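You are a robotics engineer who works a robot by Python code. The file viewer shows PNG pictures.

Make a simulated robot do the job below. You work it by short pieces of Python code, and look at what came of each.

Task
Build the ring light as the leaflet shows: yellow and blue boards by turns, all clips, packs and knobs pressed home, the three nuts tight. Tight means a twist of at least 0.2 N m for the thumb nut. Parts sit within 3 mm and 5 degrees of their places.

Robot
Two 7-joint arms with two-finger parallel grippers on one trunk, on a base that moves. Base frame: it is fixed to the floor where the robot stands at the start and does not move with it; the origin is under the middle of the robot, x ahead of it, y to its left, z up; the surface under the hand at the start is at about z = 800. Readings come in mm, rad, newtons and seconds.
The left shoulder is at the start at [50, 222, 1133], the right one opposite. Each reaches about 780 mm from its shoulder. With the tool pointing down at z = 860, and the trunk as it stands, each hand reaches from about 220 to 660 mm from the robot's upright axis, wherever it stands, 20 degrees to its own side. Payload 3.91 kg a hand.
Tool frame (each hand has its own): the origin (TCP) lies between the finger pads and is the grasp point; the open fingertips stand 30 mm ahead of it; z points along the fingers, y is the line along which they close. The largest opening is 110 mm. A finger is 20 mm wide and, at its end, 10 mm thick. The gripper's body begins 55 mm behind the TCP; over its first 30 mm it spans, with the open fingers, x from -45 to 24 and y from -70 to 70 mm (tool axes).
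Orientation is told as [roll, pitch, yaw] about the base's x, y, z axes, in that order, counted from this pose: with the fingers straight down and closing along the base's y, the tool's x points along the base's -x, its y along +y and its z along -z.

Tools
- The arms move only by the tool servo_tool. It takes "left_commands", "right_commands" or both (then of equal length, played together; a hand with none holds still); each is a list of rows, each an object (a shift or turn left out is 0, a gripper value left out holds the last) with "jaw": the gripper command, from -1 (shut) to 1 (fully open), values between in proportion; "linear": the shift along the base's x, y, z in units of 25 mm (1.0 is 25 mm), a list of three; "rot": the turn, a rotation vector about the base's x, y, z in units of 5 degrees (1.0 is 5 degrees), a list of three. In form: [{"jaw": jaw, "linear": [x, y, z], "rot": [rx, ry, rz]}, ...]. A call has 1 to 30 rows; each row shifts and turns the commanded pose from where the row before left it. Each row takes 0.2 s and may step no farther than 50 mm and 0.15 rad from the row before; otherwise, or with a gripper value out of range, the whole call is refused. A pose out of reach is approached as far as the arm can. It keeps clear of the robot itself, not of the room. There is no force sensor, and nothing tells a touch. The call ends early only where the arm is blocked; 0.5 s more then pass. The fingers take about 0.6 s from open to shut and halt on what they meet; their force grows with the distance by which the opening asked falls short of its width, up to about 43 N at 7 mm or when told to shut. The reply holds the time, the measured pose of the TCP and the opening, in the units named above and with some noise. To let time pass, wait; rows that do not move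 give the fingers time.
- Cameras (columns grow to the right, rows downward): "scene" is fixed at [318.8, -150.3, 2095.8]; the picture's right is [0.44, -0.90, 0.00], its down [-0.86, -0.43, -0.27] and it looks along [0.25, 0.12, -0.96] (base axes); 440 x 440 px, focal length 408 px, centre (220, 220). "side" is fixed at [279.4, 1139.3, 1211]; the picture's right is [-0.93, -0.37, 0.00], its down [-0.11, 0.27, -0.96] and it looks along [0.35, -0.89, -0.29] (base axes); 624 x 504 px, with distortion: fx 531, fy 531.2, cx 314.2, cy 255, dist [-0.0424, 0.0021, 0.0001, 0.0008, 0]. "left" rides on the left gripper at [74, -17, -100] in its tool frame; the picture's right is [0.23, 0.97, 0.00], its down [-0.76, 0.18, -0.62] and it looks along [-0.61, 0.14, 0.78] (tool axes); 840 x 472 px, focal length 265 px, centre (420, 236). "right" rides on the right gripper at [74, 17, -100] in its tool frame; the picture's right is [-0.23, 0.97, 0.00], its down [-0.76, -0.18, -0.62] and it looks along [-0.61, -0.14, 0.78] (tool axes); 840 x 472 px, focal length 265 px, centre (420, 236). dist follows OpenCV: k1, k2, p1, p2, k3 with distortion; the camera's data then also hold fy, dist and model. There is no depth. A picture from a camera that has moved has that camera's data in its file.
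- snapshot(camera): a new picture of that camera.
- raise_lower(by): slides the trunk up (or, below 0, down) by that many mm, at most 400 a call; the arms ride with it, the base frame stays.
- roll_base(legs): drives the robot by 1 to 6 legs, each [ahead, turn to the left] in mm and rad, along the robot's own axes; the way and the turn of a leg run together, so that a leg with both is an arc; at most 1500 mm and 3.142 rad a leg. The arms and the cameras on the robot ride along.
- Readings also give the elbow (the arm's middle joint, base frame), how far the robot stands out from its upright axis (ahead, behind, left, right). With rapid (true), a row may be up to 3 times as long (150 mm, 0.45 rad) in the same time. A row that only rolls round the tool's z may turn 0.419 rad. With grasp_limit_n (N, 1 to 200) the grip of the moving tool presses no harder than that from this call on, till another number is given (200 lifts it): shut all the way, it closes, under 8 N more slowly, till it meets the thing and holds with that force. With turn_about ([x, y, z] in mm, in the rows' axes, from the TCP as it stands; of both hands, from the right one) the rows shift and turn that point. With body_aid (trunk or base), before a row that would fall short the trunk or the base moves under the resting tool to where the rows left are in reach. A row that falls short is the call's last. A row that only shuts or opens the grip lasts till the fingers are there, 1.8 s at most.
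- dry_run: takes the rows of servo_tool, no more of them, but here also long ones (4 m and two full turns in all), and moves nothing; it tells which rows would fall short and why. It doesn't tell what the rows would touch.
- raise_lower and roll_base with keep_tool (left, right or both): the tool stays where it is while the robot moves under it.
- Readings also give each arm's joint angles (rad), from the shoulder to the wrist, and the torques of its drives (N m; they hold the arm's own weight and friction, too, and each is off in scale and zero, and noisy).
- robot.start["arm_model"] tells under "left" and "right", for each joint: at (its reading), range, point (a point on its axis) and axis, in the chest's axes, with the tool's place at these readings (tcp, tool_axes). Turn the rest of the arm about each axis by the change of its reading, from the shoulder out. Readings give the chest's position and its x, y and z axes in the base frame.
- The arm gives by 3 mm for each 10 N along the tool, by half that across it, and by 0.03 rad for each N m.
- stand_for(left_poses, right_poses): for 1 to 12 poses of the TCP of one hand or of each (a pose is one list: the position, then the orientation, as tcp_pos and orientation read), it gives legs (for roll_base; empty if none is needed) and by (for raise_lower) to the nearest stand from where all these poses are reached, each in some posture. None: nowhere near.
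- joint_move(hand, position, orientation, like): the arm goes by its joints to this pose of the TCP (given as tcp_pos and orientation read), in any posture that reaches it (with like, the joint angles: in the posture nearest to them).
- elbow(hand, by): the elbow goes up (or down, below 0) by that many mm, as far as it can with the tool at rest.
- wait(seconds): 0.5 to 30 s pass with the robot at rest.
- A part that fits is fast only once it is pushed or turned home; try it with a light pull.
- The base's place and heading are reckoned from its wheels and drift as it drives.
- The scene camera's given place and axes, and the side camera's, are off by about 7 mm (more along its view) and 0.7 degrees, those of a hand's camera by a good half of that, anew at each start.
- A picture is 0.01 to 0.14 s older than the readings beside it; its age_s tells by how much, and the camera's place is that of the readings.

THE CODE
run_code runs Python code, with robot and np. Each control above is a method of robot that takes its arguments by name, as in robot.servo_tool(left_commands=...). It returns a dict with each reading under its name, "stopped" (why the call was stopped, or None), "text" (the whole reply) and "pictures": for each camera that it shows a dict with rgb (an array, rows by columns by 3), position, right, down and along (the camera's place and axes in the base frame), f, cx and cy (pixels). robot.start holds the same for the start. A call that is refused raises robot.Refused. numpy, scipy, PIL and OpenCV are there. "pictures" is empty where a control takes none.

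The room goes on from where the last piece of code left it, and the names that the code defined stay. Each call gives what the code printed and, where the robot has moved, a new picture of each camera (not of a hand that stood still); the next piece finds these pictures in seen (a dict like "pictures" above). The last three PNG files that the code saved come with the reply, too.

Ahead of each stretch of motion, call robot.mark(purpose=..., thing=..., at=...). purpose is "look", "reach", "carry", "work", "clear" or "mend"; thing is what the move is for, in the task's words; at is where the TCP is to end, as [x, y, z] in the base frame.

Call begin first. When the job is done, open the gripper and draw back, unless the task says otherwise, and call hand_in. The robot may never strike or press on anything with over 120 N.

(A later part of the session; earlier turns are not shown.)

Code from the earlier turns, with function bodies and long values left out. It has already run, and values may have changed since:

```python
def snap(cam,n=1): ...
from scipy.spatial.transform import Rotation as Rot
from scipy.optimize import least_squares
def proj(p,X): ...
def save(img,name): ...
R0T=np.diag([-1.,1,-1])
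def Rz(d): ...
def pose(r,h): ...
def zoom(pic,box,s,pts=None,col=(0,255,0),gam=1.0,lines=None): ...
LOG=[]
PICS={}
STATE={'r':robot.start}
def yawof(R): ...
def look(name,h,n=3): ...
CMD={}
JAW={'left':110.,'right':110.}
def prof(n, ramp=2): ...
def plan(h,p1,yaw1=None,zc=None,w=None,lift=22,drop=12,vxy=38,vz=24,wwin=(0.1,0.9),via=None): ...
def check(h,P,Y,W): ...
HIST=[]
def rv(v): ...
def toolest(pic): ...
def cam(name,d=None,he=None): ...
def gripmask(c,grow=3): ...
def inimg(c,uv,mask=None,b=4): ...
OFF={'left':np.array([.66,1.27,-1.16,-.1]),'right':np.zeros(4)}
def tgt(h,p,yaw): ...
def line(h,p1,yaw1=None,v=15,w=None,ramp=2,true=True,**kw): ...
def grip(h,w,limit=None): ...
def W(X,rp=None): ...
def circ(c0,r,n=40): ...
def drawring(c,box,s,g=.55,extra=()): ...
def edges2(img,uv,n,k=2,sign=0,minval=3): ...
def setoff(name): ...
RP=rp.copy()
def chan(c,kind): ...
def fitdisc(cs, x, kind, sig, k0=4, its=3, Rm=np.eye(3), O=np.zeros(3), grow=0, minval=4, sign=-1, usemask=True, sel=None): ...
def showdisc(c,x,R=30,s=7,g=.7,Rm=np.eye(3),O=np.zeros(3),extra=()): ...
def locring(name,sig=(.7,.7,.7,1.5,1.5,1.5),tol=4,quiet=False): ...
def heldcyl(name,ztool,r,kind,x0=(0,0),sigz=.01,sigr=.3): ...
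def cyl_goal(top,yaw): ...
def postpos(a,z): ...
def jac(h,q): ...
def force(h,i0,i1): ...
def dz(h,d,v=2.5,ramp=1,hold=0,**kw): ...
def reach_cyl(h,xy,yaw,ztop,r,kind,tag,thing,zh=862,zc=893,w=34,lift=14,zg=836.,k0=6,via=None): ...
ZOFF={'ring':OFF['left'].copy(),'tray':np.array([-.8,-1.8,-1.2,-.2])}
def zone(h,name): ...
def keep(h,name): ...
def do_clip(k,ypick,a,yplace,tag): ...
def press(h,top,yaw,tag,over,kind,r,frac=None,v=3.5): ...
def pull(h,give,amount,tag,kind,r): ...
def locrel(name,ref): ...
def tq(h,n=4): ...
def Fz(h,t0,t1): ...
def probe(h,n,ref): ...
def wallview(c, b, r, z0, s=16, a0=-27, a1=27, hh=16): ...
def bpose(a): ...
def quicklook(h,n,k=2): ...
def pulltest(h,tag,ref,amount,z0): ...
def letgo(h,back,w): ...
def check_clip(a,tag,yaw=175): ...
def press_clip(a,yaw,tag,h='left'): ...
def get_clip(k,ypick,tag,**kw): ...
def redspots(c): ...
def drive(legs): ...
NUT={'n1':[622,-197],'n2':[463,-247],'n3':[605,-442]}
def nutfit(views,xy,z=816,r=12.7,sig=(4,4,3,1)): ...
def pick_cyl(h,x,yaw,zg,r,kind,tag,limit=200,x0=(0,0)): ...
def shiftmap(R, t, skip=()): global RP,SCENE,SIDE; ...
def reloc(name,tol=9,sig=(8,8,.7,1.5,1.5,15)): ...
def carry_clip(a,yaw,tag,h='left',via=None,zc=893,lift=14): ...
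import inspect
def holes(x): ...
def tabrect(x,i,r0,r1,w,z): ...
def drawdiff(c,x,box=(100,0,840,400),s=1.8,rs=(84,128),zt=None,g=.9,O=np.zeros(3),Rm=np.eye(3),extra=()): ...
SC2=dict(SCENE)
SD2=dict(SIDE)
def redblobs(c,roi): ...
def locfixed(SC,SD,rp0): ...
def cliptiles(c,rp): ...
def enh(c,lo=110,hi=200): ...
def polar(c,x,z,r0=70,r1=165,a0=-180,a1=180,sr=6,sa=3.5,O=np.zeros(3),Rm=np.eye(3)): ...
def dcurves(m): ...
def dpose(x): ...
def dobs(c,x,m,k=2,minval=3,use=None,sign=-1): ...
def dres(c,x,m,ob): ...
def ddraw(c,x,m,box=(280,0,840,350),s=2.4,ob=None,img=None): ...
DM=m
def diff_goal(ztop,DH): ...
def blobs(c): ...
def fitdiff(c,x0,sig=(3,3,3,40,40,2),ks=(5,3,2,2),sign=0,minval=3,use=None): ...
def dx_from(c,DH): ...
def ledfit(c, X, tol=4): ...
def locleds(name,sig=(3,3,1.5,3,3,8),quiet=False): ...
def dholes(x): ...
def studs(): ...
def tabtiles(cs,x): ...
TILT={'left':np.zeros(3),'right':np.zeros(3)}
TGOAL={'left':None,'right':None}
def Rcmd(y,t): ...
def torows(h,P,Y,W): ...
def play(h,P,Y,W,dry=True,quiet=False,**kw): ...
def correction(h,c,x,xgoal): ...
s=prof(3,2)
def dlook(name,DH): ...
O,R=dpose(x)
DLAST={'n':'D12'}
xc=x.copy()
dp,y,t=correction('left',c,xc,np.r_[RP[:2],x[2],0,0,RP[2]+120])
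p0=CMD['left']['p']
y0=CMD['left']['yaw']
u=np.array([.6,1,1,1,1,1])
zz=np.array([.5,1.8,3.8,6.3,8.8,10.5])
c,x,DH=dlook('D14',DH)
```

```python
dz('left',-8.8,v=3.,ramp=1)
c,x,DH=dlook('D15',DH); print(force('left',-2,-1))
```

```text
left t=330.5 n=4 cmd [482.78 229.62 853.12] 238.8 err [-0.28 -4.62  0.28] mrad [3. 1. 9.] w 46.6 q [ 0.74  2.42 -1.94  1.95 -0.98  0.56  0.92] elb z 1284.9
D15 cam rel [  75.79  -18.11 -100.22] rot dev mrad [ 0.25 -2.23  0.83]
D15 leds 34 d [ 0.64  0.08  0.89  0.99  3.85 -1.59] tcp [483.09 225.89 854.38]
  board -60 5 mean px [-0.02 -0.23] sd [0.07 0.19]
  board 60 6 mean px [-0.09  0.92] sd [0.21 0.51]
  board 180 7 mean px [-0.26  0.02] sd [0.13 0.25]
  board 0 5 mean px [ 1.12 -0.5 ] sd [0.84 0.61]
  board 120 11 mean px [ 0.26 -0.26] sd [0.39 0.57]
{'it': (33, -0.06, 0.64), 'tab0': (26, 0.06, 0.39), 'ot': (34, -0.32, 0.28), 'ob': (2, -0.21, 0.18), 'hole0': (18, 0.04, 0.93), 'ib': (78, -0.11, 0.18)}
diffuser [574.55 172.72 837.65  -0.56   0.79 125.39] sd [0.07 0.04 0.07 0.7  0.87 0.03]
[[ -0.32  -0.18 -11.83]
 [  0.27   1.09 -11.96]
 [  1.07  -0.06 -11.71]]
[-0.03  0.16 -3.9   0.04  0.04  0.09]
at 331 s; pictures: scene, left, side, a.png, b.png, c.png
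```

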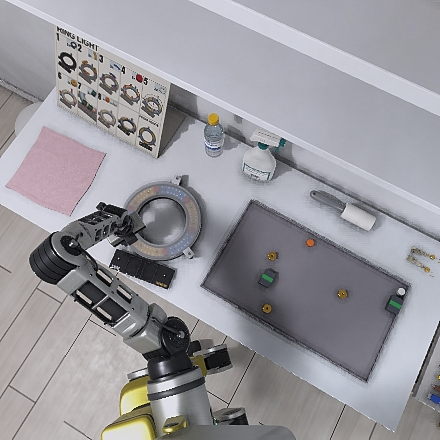

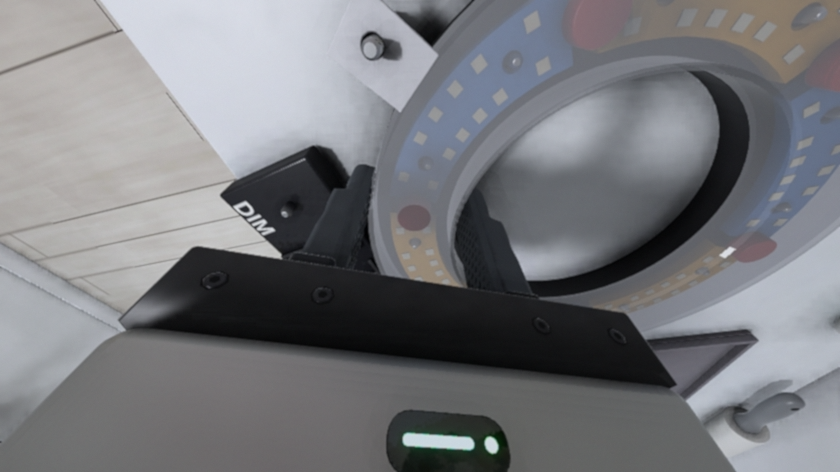

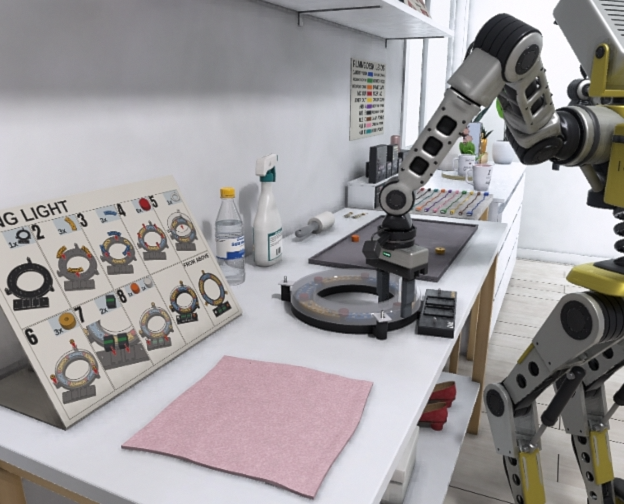

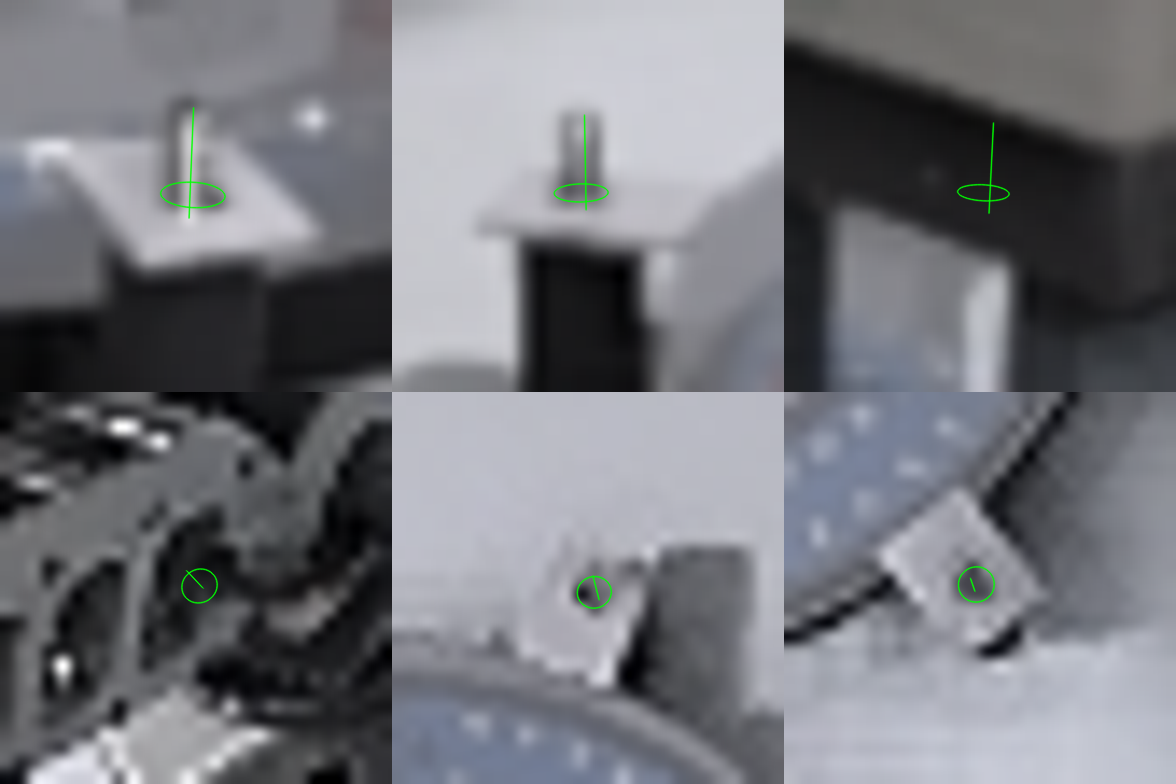

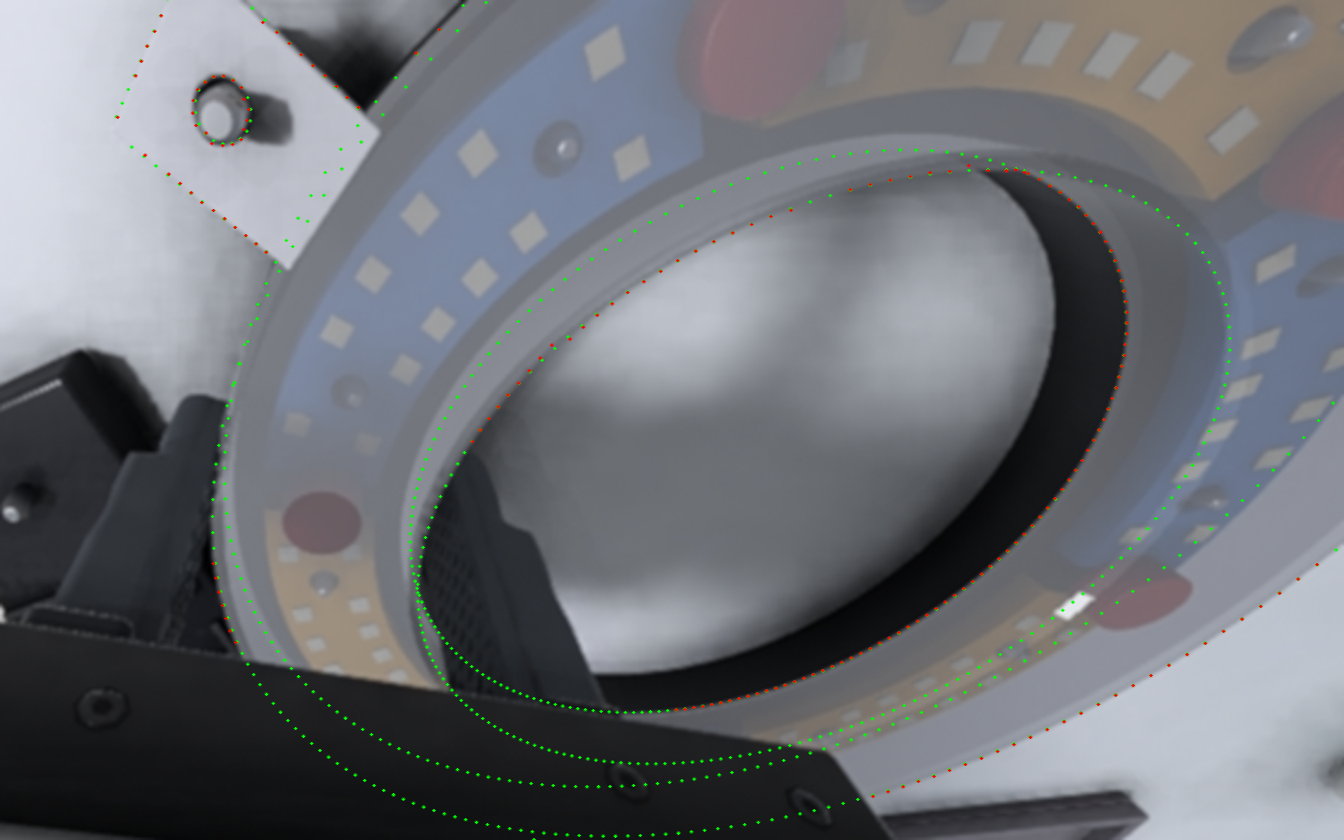

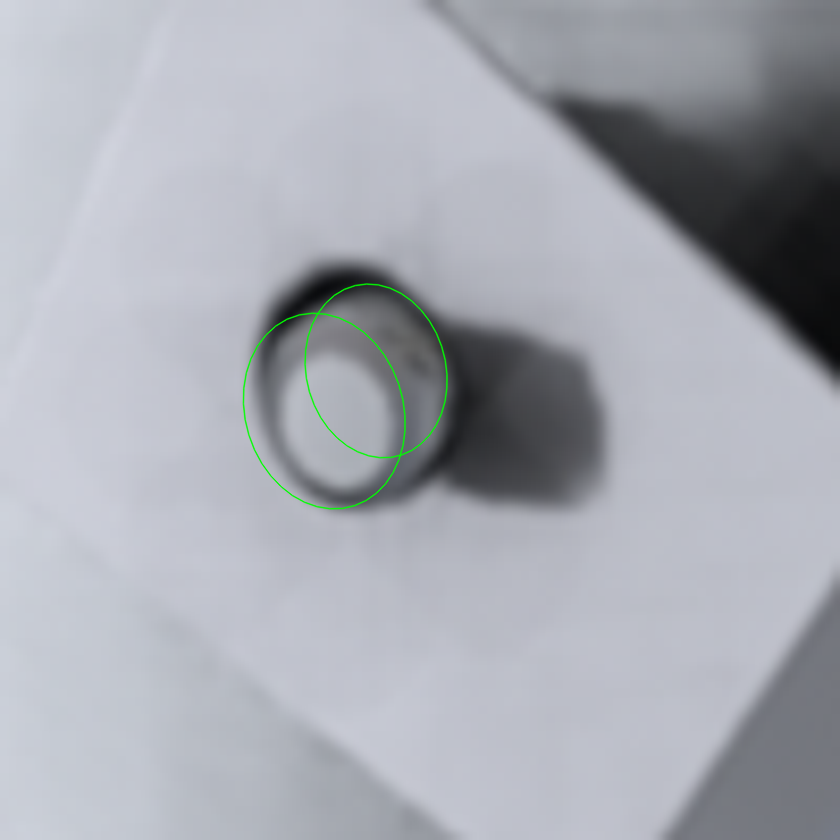

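```python
T=[]
for nme in ('D12','D13','D14','D15'):
    c=cam(nme); row=[]
    for a in (150,90,-30,30):
        O=postpos(a,834.3)
        try:
            xx,sd,n=fitdisc([c],np.r_[O,9.35],'redraw',[.25,.25,3,.1],k0=3,minval=1.5); print(nme,a,np.round(xx-np.r_[O,0],2),np.round(sd[2],2),n)
        except Exception as e: xx=np.r_[O,9.35]
        row.append(showdisc(c,np.r_[O,9.35],R=36,s=4,g=1.))
    T.append(np.hstack(row))
save(np.vstack(T[1:]),'a.png')
```

```text
D12 150 [0.06 0.11 2.01 9.87] 0.61 [33]
D12 90 [0.1  0.18 0.2  9.29] 0.56 [50]
D12 -30 [ 0.42  0.35 -0.32  9.19] 0.2 [72]
D12 30 [0.14 0.39 0.12 9.33] 0.23 [71]
D13 150 [-0.03  0.11  1.53  9.56] 0.44 [25]
D13 90 [0.13 0.03 0.71 9.24] 0.54 [46]
D13 -30 [-0.17 -0.2   0.43  9.24] 0.16 [72]
D13 30 [-0.06 -0.12  0.4   9.37] 0.21 [59]
D14 150 [ 0.35 -0.02  1.39  9.52] 0.47 [18]
D14 90 [0.17 0.26 0.13 9.27] 0.51 [43]
D14 -30 [ 0.3   0.3  -0.32  9.38] 0.16 [55]
D14 30 [ 0.17  0.38 -0.05  9.27] 0.22 [33]
D15 150 [ 0.27 -0.25  1.18  8.94] 0.39 [62]
D15 90 [0.11 0.05 0.5  9.26] 0.46 [44]
D15 -30 [ 0.2   0.16 -0.5   9.22] 0.14 [65]
D15 30 [-0.02 -0.06  0.06  9.34] 0.24 [15]
at 331 s; pictures: a.png
```

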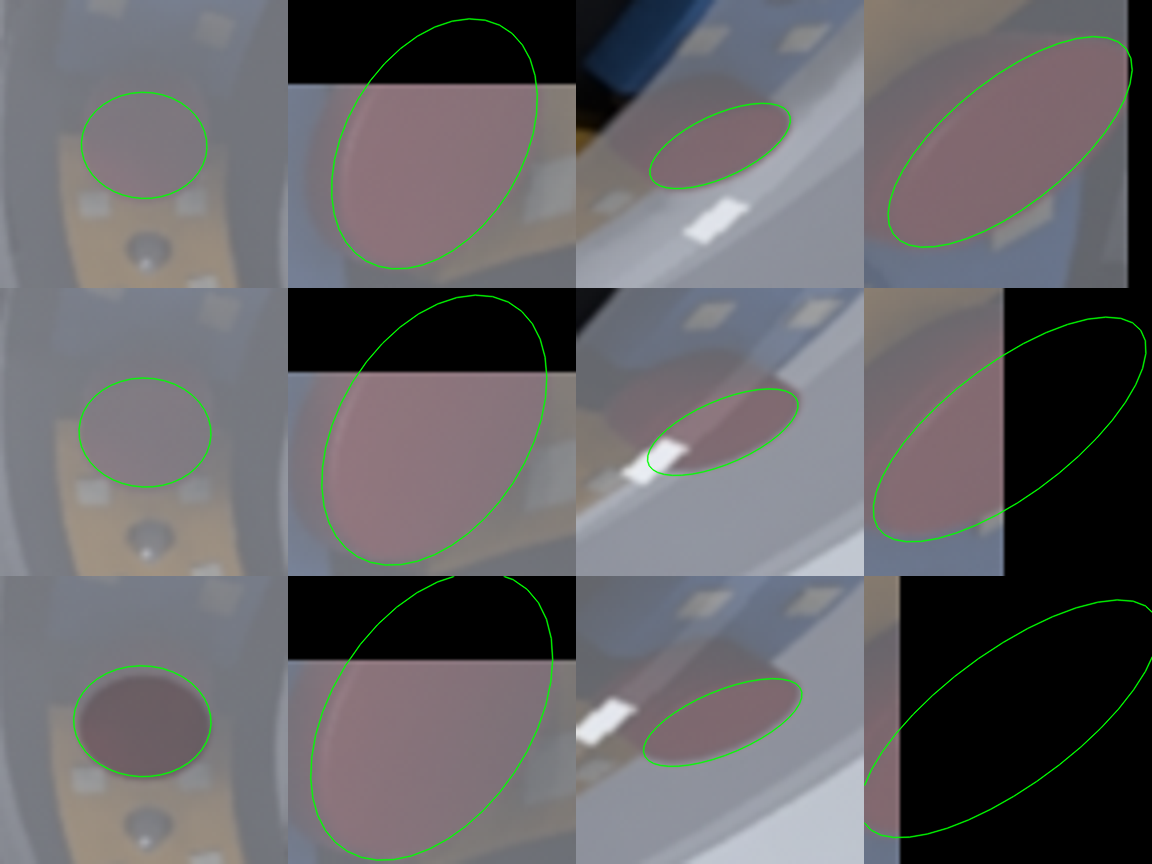

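```python
c=cam('D15'); OFF['left'][:3]=c['tcp']-CMD['left']['p']-[0,0,1.2]; print(OFF['left'])
RP_MID=RP.copy(); RPG=np.array([597.,226.,-3.5])
rel=Rz(-RP[2])@(c['tcp']-np.r_[RP[:2],0]); pend=W(np.r_[rel[:2],836.5],RPG); print(rel,pend)
robot.mark(purpose='mend',thing='base of the ring light',at=[float(v) for v in pend])
grip('left',61,limit=200)
TGOAL['left']=np.zeros(3); line('left',np.r_[c['tcp'][:2],836.5],CMD['left']['yaw']+OFF['left'][3]+.3,v=9)
grip('left',0); look('D16','left',2)
save(zoom(cam('D16'),(100,0,840,400),1.6),'a.png')
```

```text
[ 0.31 -3.73  0.06  0.24]
[-86.04  61.31 854.38] [514.86 292.45 836.5 ]
left t=331.1 n=1 cmd [482.78 229.62 853.12] 238.8 err [-1.08 -3.52 -1.62] mrad [ 2. -0.  9.] w 60.8 q [ 0.74  2.42 -1.95  1.95 -0.98  0.55  0.92] elb z 1287.1
left t=331.9 n=2 cmd [482.78 229.62 836.44] 239.1 err [-0.58 -4.32 -0.54] mrad [-1.  9.  2.] w 60.8 q [ 0.68  2.35 -1.96  1.95 -1.02  0.46  0.99] elb z 1280.2
left t=332.9 n=1 cmd [482.78 229.62 836.44] 239.1 err [-0.58 -4.42 -0.54] mrad [ 4. -1.  1.] w 47.1 q [ 0.68  2.35 -1.96  1.96 -1.03  0.45  1.  ] elb z 1280.5
D16 cam rel [ 73.53 -16.94 -99.89] rot dev mrad [ 2.11 -1.63 -0.06]
at 333 s; pictures: scene, left, side, a.png
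```

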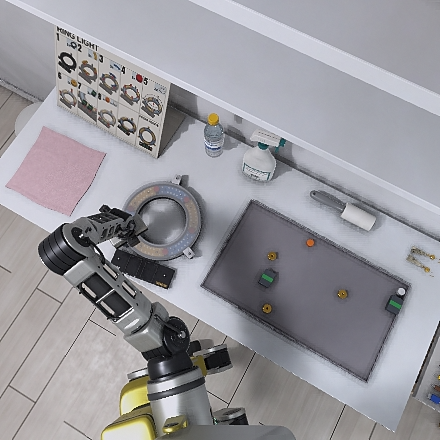

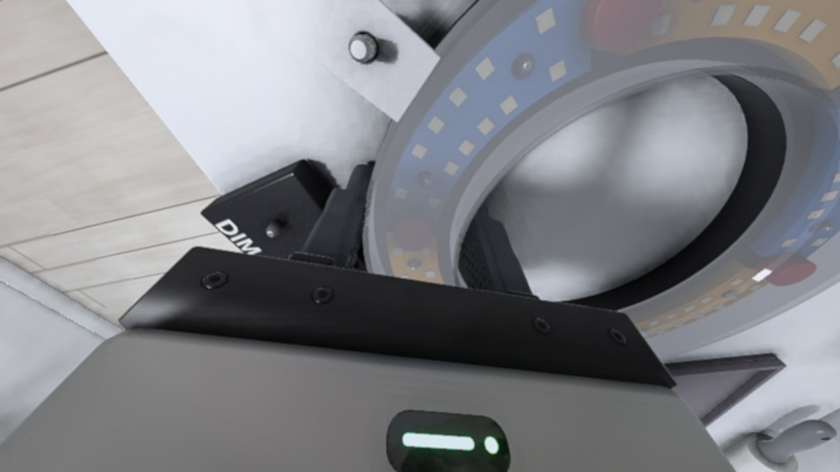

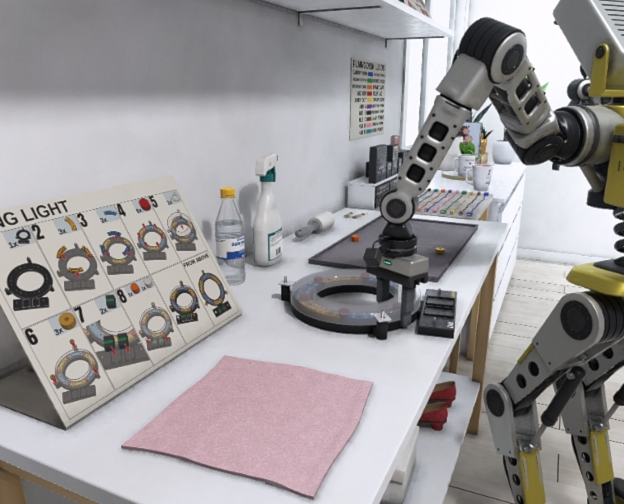

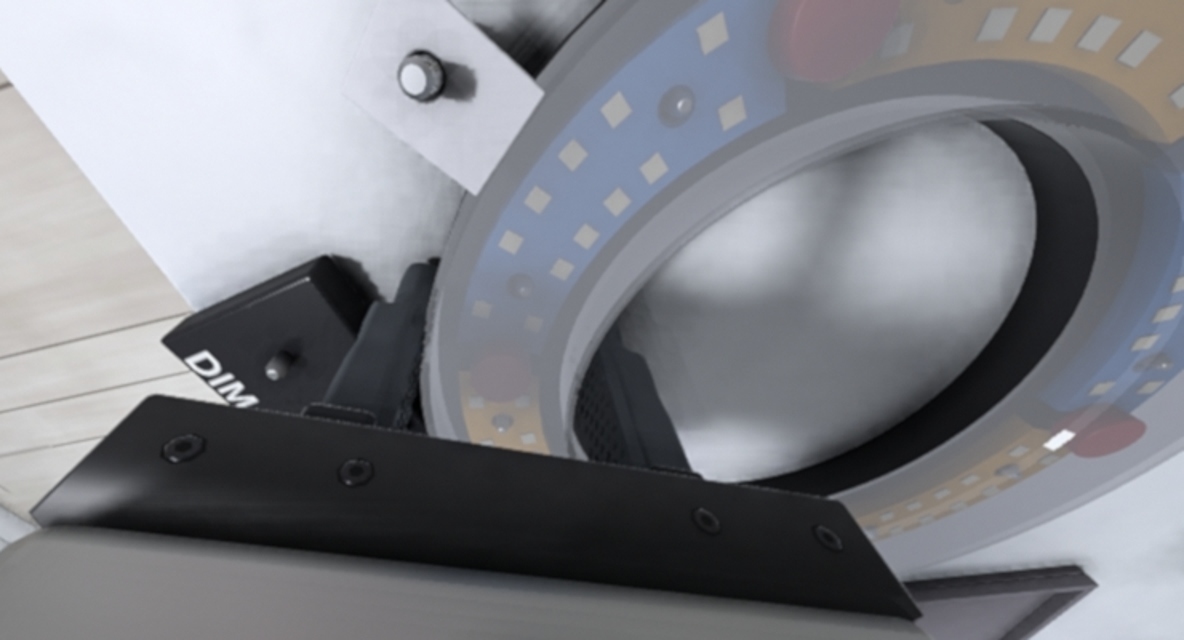

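```python
line('left',pend,CMD['left']['yaw']+OFF['left'][3]+(RPG[2]-RP[2]),v=11)
print(force('left',-2,-1))
sc=snap('scene',8); SC2['rgb']=sc['rgb']; sd=snap('side',8); SD2['rgb']=sd['rgb']
RP[:]=RPG
save(drawring(SC2,(80,140,220,290),6,g=.8),'a.png'); save(drawring(SD2,(230,240,470,370),5.5,g=.8),'b.png')
```

```text
left t=335.2 n=9 cmd [514.56 296.17 836.44] 230.5 err [-2.86 -7.77 -1.04] mrad [-10.  13. -14.] w 46.7 q [ 0.93  2.33 -2.03  1.64 -0.95  0.7   0.61] elb z 1239.4
[ 6.9   9.44 -1.59  0.16  0.15  0.44]
at 335 s; pictures: scene, left, side, a.png, b.png
```

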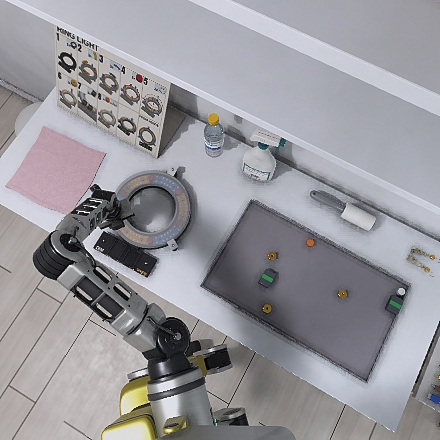

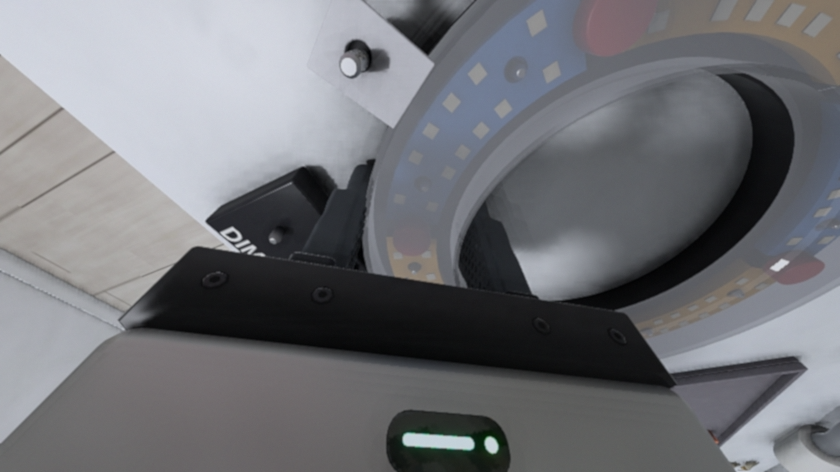

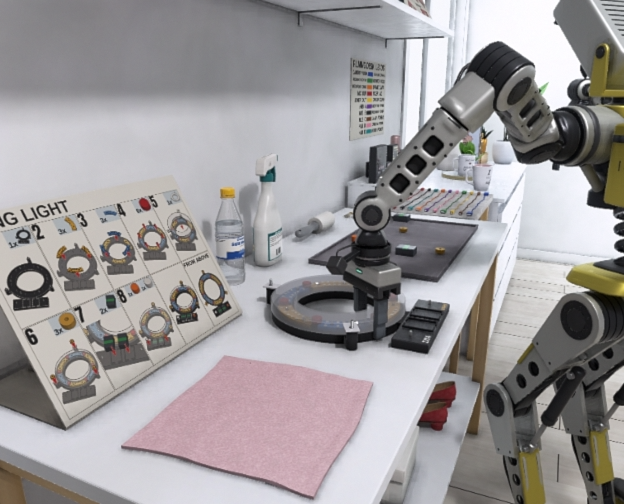

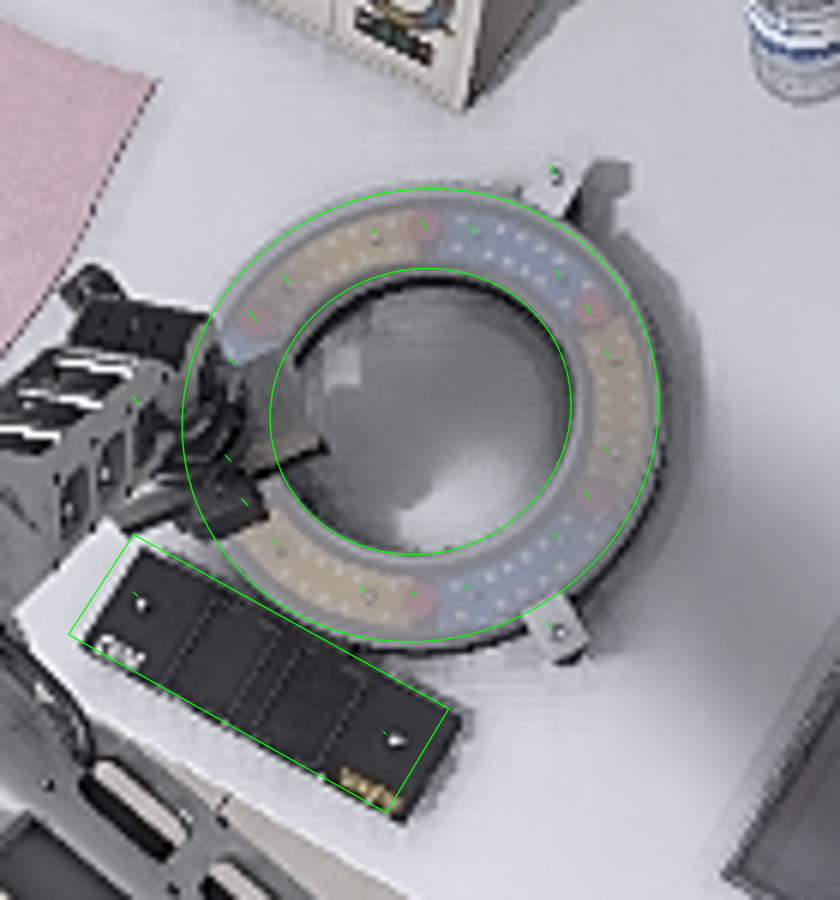

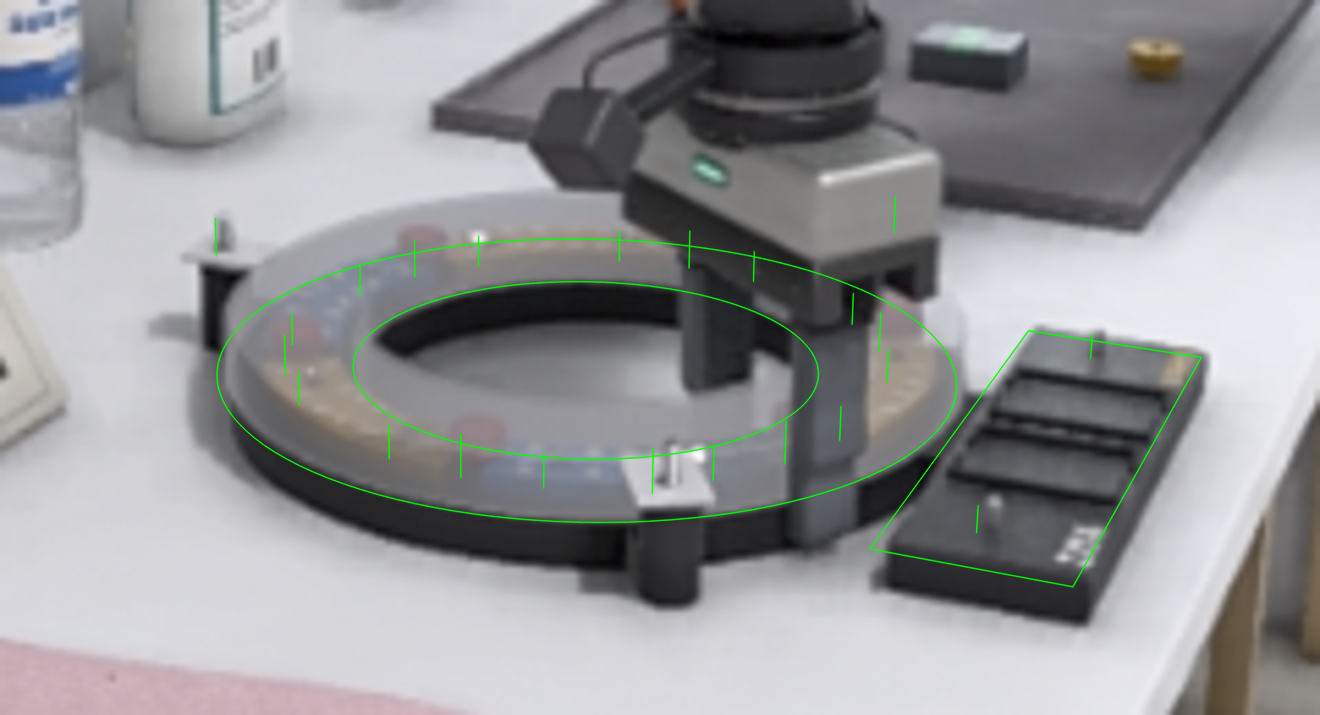

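```python
robot.mark(purpose='clear',thing='base of the ring light',at=[512.,289.,895.])
p=CMD['left']['p']+[-2.2,-3.,0]; y=CMD['left']['yaw']-.6
play('left',[p,p],[y,y],[0,62],dry=False)
def relocring(name,rp0,sig=(4,4,1,2.5,2.5,25)):
    # the ring has moved, the robot has not: put the planar misfit into RP
    global RP
    RP[:]=rp0; PICS[name].pop('d',None); locring(name,sig=sig,tol=10,quiet=True); c=locleds(name,sig=sig); p0,R0_=PICS[name]['te']
    a=(yawof(R0_)-yawof(c['R'])+180)%360-180; R=Rz(a); t=p0-R@c['tcp']
    RP[:]=np.r_[(R@np.r_[RP[:2],0]+t)[:2],RP[2]+a]; d=PICS[name]['d']; d[[0,1,5]]=0; print('RP',RP); return locleds(name)
look('D17','left',8); c=relocring('D17',[593.5,223,-2.8])
x,ob=fitdiff(c,np.r_[RP[:2],837.6,0,0,RP[2]+120],ks=(4,3,2,2)); print(dholes(x)-studs())
sc=snap('scene',8); SC2['rgb']=sc['rgb']; sd=snap('side',8); SD2['rgb']=sd['rgb']
save(drawring(SC2,(80,140,220,290),6,g=.8),'a.png'); save(drawring(SD2,(230,240,470,370),5.5,g=.8),'b.png'); save(ddraw(c,x,DM,ob=ob),'c.png')
```

```text
left t=335.8 n=2 cmd [512.36 293.17 836.44] 229.9 err [ 0.44 -3.57 -0.24] mrad [3. 2. 6.] w 61.4 q [ 0.91  2.33 -2.03  1.66 -0.96  0.68  0.63] elb z 1244.4
D17 cam rel [  73.3   -17.35 -100.36] rot dev mrad [ 3.1  -0.66  3.06]
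D17 leds 25 d [-1.28  0.1  -0.27  2.58  0.11 -0.86] tcp [511.13 289.62 836.07]
  board -60 5 mean px [ 0.01 -0.35] sd [0.33 0.33]
  board 60 4 mean px [-0.36  3.14] sd [0.47 0.33]
  board 180 2 mean px [-1.71 -0.23] sd [0.01 0.03]
  board 0 3 mean px [ 1.74 -0.06] sd [0.09 0.31]
  board 120 11 mean px [0.17 0.05] sd [0.5  0.27]
RP [594.84 222.97  -2.75]
D17 leds 25 d [-0.   -0.   -0.28  2.69  0.05  0.02] tcp [512.41 289.52 836.06]
  board -60 5 mean px [ 0.03 -0.33] sd [0.33 0.34]
  board 60 4 mean px [-0.37  3.13] sd [0.46 0.33]
  board 180 2 mean px [-1.71 -0.22] sd [0.01 0.02]
  board 0 3 mean px [ 1.76 -0.06] sd [0.09 0.32]
  board 120 11 mean px [0.17 0.04] sd [0.5  0.27]
{'it': (33, -0.05, 0.74), 'tab0': (23, -0.04, 0.81), 'ot': (31, -0.34, 0.24), 'ob': (3, 0.44, 0.31), 'hole0': (15, -0.23, 0.77), 'ib': (73, -0.21, 0.24)}
diffuser [596.4  222.87 836.61   1.43  -4.6  117.54] sd [0.08 0.04 0.08 0.82 1.34 0.04]
[[  0.9   -0.45 -13.  ]
 [  1.6    0.63 -12.2 ]
 [  2.19  -0.51 -13.42]]
at 336 s; pictures: scene, left, side, a.png, b.png, c.png
```

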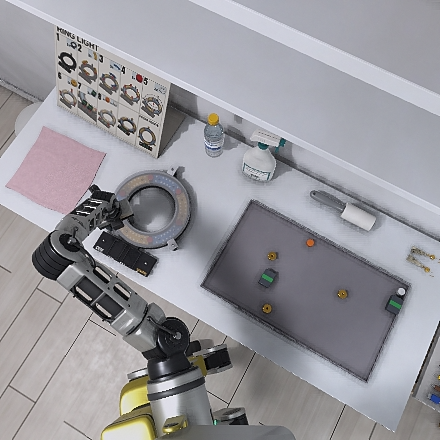

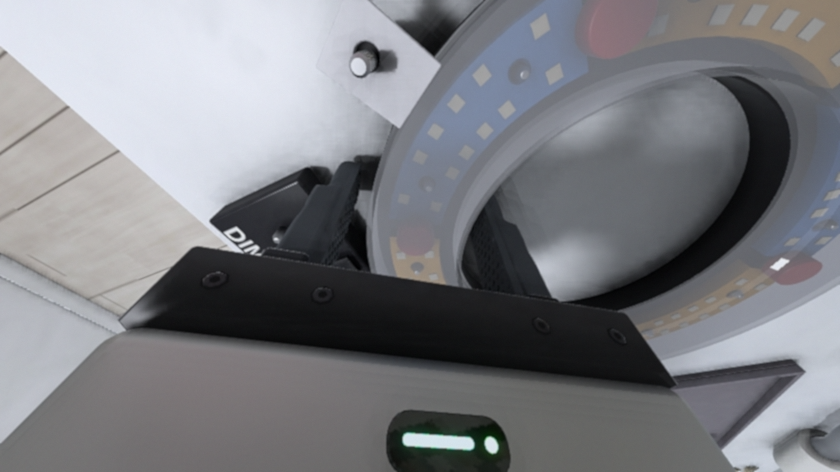

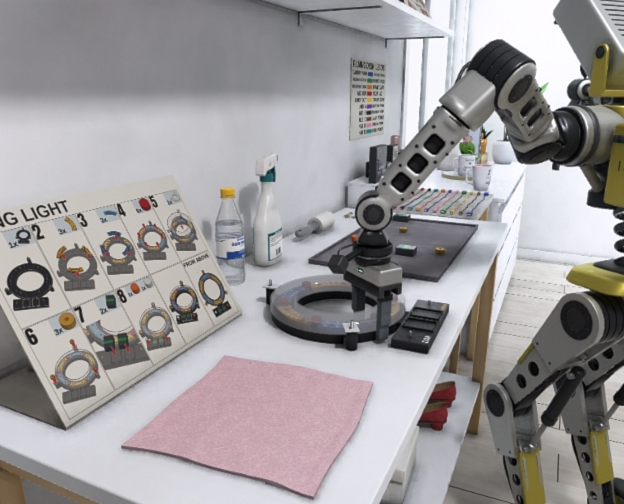

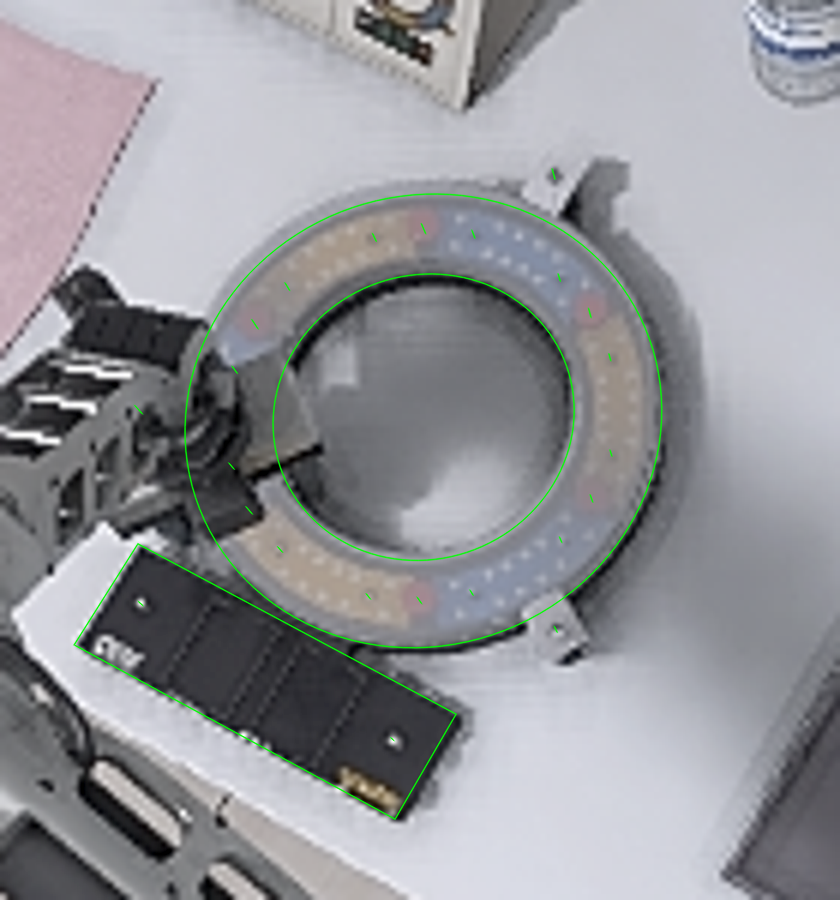

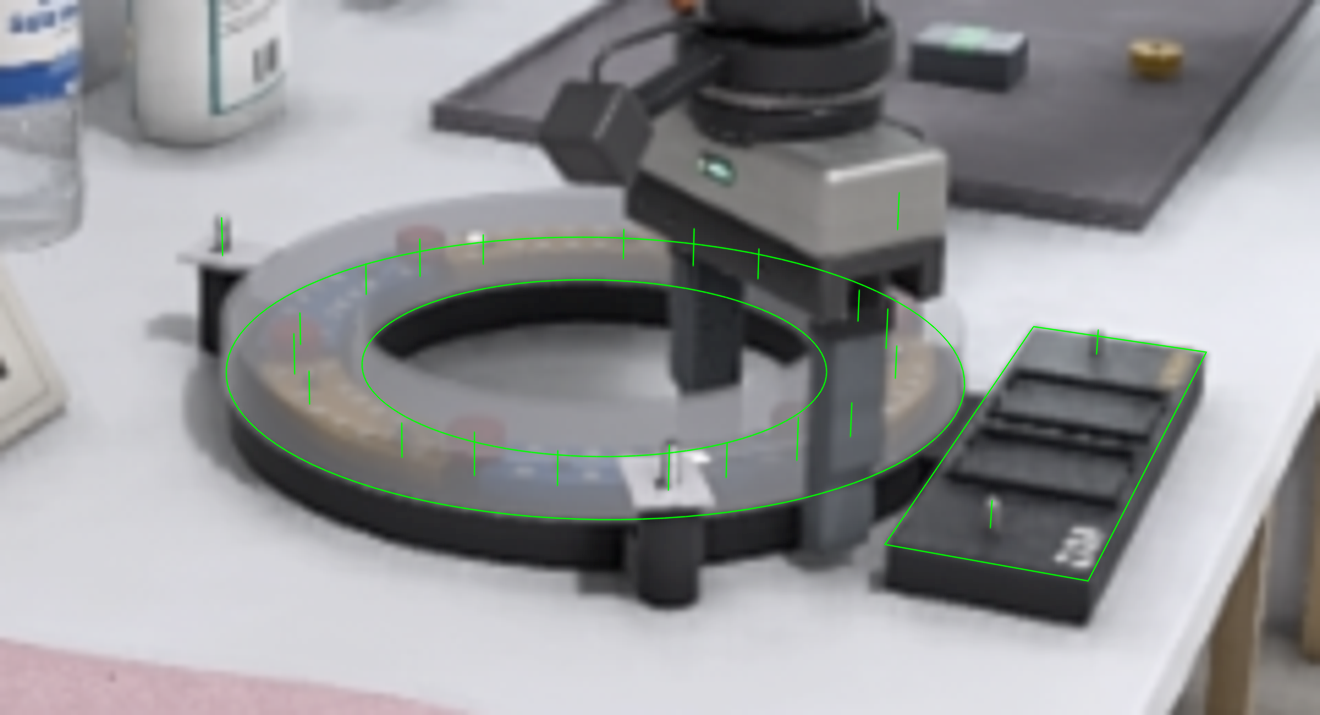

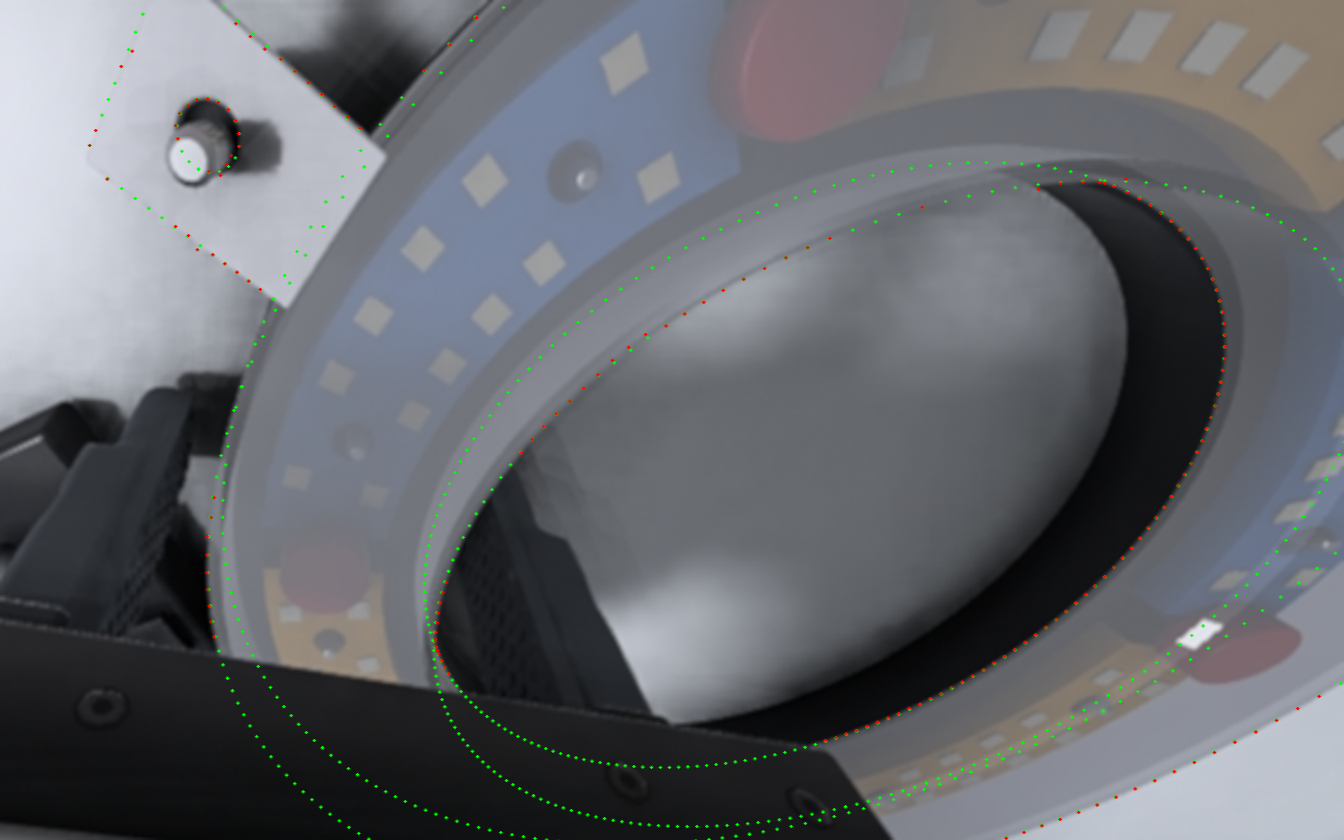

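```python
print(studs())
ZOFF['tray']=np.array([-.3,-2.6,-1.4,.4]); zone('left','tray')
xy=np.array(NUT['n1'],float)
robot.mark(purpose='reach',thing='thumb nut',at=[float(xy[0]),float(xy[1]),838.])
P,Y,Wd=plan('left',*tgt('left',np.r_[xy,866],300),zc=898,lift=38,drop=0,w=40,wwin=(.3,.3001),vz=22); print(np.c_[P,Y,Wd][:6],len(P))
play('left',P,Y,Wd)
look('N10','left',6); setoff('N10'); c=cam('N10')
x,sd,n=fitdisc([c],[xy[0],xy[1],816,12.8],'yellowraw',[5,5,.01,.4],k0=6); print(x,n)
save(np.hstack([showdisc(c,x,R=40,s=8,g=.9),zoom(c,np.r_[proj(c,x[None,:3])[0].astype(int)-40,proj(c,x[None,:3])[0].astype(int)+40],8)]),'a.png')
```

```text
[[526.91 354.87 849.49]
 [743.02 215.86 849.49]
 [514.58  98.2  849.49]]
[[512.36 293.17 846.7  229.9   62.  ]
 [512.36 293.17 867.22 229.9   62.  ]
 [512.36 293.17 887.74 229.9   62.  ]
 [514.96 281.57 898.   231.56  62.  ]
 [520.16 258.37 898.   234.88  62.  ]
 [527.97 223.56 898.   239.86  62.  ]] 19
left t=340.1 n=19 cmd [ 621.63 -194.12  867.4 ] 299.6 err [-0.73 -4.68 -0.5 ] mrad [0. 8. 1.] w 39.7 q [-0.78  2.57 -0.11  1.79 -0.62  0.55  2.99] elb z 1292.4
N10 cam rel [ 73.62 -16.3  -99.39] rot dev mrad [ 3.34 -0.38  0.51]
[ 620.27 -199.23  816.     13.11] [69]
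at 340 s; pictures: scene, left, side, a.png
```

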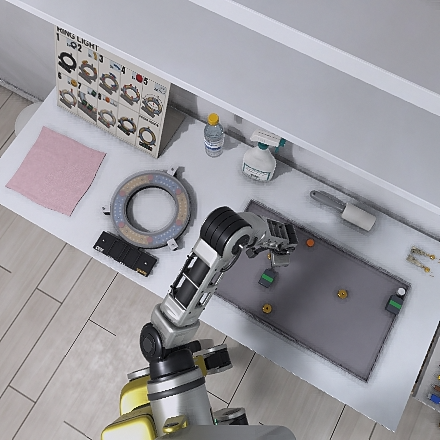

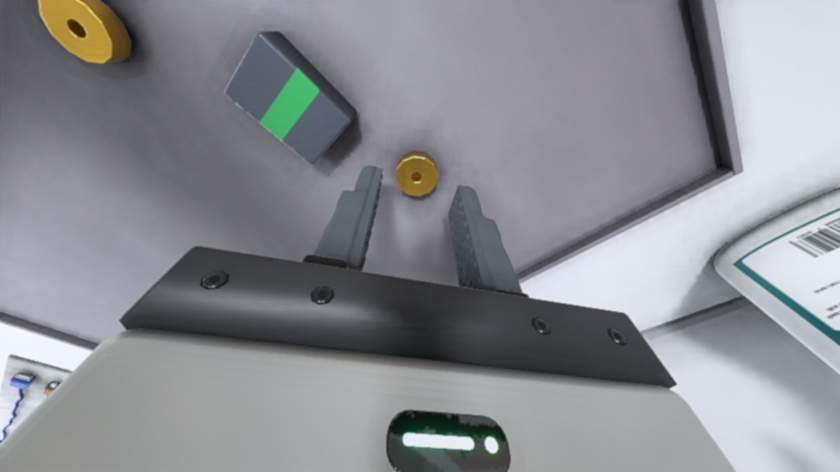

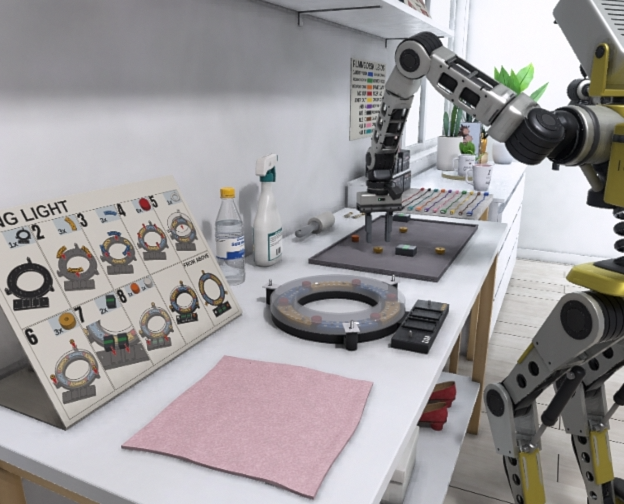

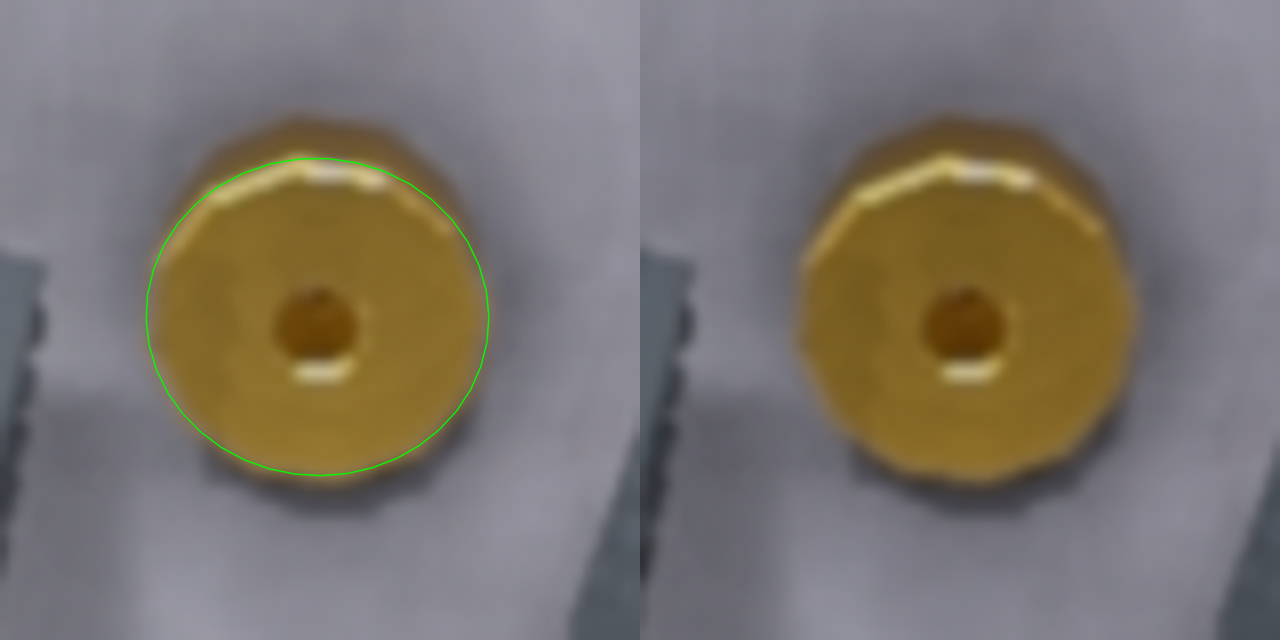

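```python
from scipy.spatial import ConvexHull
def hullobs(c,V,kind,k,sign,minval,step=1.3,grow=0,extra=None,usemask=True):
    uv=proj(c,V); hv=ConvexHull(uv).vertices; I=[];J=[];T=[];N=[]
    for a,b in zip(hv,np.roll(hv,-1)):
        d=uv[b]-uv[a]; L=np.linalg.norm(d); n=int(L/step)
        for t in (np.arange(n)+.5)/max(n,1): I.append(a);J.append(b);T.append(t);N.append([d[1]/L,-d[0]/L])
    I,J,T,N=map(np.array,(I,J,T,N)); p=uv[I]*(1-T[:,None])+uv[J]*T[:,None]
    ok,e,b=edges2(chan(c,kind),p,N,k,sign,minval); ok&=inimg(c,p,gripmask(c,grow) if usemask and 'w' in c else None,3)
    if extra is not None: ok&=extra(p,N)
    return I[ok],J[ok],T[ok],e[ok],N[ok]
def hullres(c,V,ob):
    I,J,T,e,N=ob; uv=proj(c,V); d=uv[J]-uv[I]; n=np.stack([d[:,1],-d[:,0]],1); n/=np.linalg.norm(n,axis=1)[:,None]; return ((uv[I]-e)*n).sum(1)
def fithull(cs,model,x0,sig,kind,ks=(3,2,2),sign=-1,minval=3,**kw):
    x=np.array(x0,float); x0=x.copy(); sig=np.array(sig,float)
    for k in ks:
        obs=[hullobs(c,model(x),kind,k,sign,minval,**kw) for c in cs]
        s=least_squares(lambda x: np.concatenate([hullres(c,model(x),o)/.4 for c,o in zip(cs,obs)]+[np.repeat((x-x0)/sig,16)/4]),x,loss='cauchy'); x=s.x
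    r=np.concatenate([hullres(c,model(x),o) for c,o in zip(cs,obs)])
    return x,np.sqrt(np.diag(np.linalg.inv(s.jac.T@s.jac))),len(r),float(np.sqrt(np.mean(np.minimum(r**2,1))))
def nutV(x,Rm=np.eye(3),O=np.zeros(3),sg=-1):
    # x = cx, cy, ztop, R, angle of a flat's normal, height
    a=np.radians(x[4]+15+30*np.arange(12)); U=np.stack([np.cos(a),np.sin(a),0*a],1)*x[3]
    return O+np.vstack([x[:3]+U,x[:3]+U+[0,0,sg*x[5]]])@Rm.T
def showhull(c,V,R=36,s=8,g=.9,extra=()):
    uv=proj(c,V); n=len(V)//2; u=uv.mean(0).astype(int); return zoom(c,(u[0]-R,u[1]-R,u[0]+R,u[1]+R),s,gam=g,lines=[np.vstack([uv[:n],uv[:1]]),np.vstack([uv[n:],uv[n:n+1]])]+[proj(c,e) for e in extra])
def fitnut(c,xy,z=815.,R=13.1,h=11.,sig=(3,3,.02,.3,20,2),kind='yellow',**kw):
    best=None
    for ph in (0,10,20):
        r=fithull([c],nutV,[xy[0],xy[1],z,R,ph,h],sig,kind,**kw)
        if best is None or r[3]<best[3]: best=r
    print('nut',best); return best[0]
T=[]
for nme,xy in (('N10',x[:2]),('D11',NUT['n2']),('D11',NUT['n3']),('K0',NUT['n1']),('K0',NUT['n2'])):
    cc=cam(nme); xy=fitdisc([cc],[xy[0],xy[1],815,12.8],'yellowraw',[5,5,.01,.2],k0=8)[0][:2]; xn=fitnut(cc,xy); T.append(showhull(cc,nutV(xn),s=5))
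    if nme=='N10': XN=xn
save(np.hstack(T),'a.png')
```

```text
nut (array([ 621.59, -200.72,  815.  ,   12.87,    5.27,   12.72]), array([0.08, 0.09, 0.02, 0.06, 1.1 , 0.45]), 98, 0.3601649708695075)
nut (array([ 457.95, -245.89,  815.  ,   13.34,    7.33,    9.6 ]), array([0.14, 0.08, 0.02, 0.08, 1.34, 0.25]), 124, 0.5447591767919621)
nut (array([ 601.85, -446.75,  815.  ,   13.3 ,   12.06,   10.45]), array([0.07, 0.14, 0.02, 0.09, 1.22, 0.24]), 132, 0.6600377604679905)
nut (array([ 622.1 , -195.3 ,  815.  ,   12.51,   21.28,   10.78]), array([0.1 , 0.14, 0.02, 0.08, 1.94, 0.36]), 85, 0.47478995190025364)
nut (array([ 461.21, -245.97,  815.  ,   13.77,    6.87,    9.75]), array([0.13, 0.08, 0.02, 0.09, 1.37, 0.33]), 106, 0.48431688803523143)
at 340 s; pictures: a.png
```

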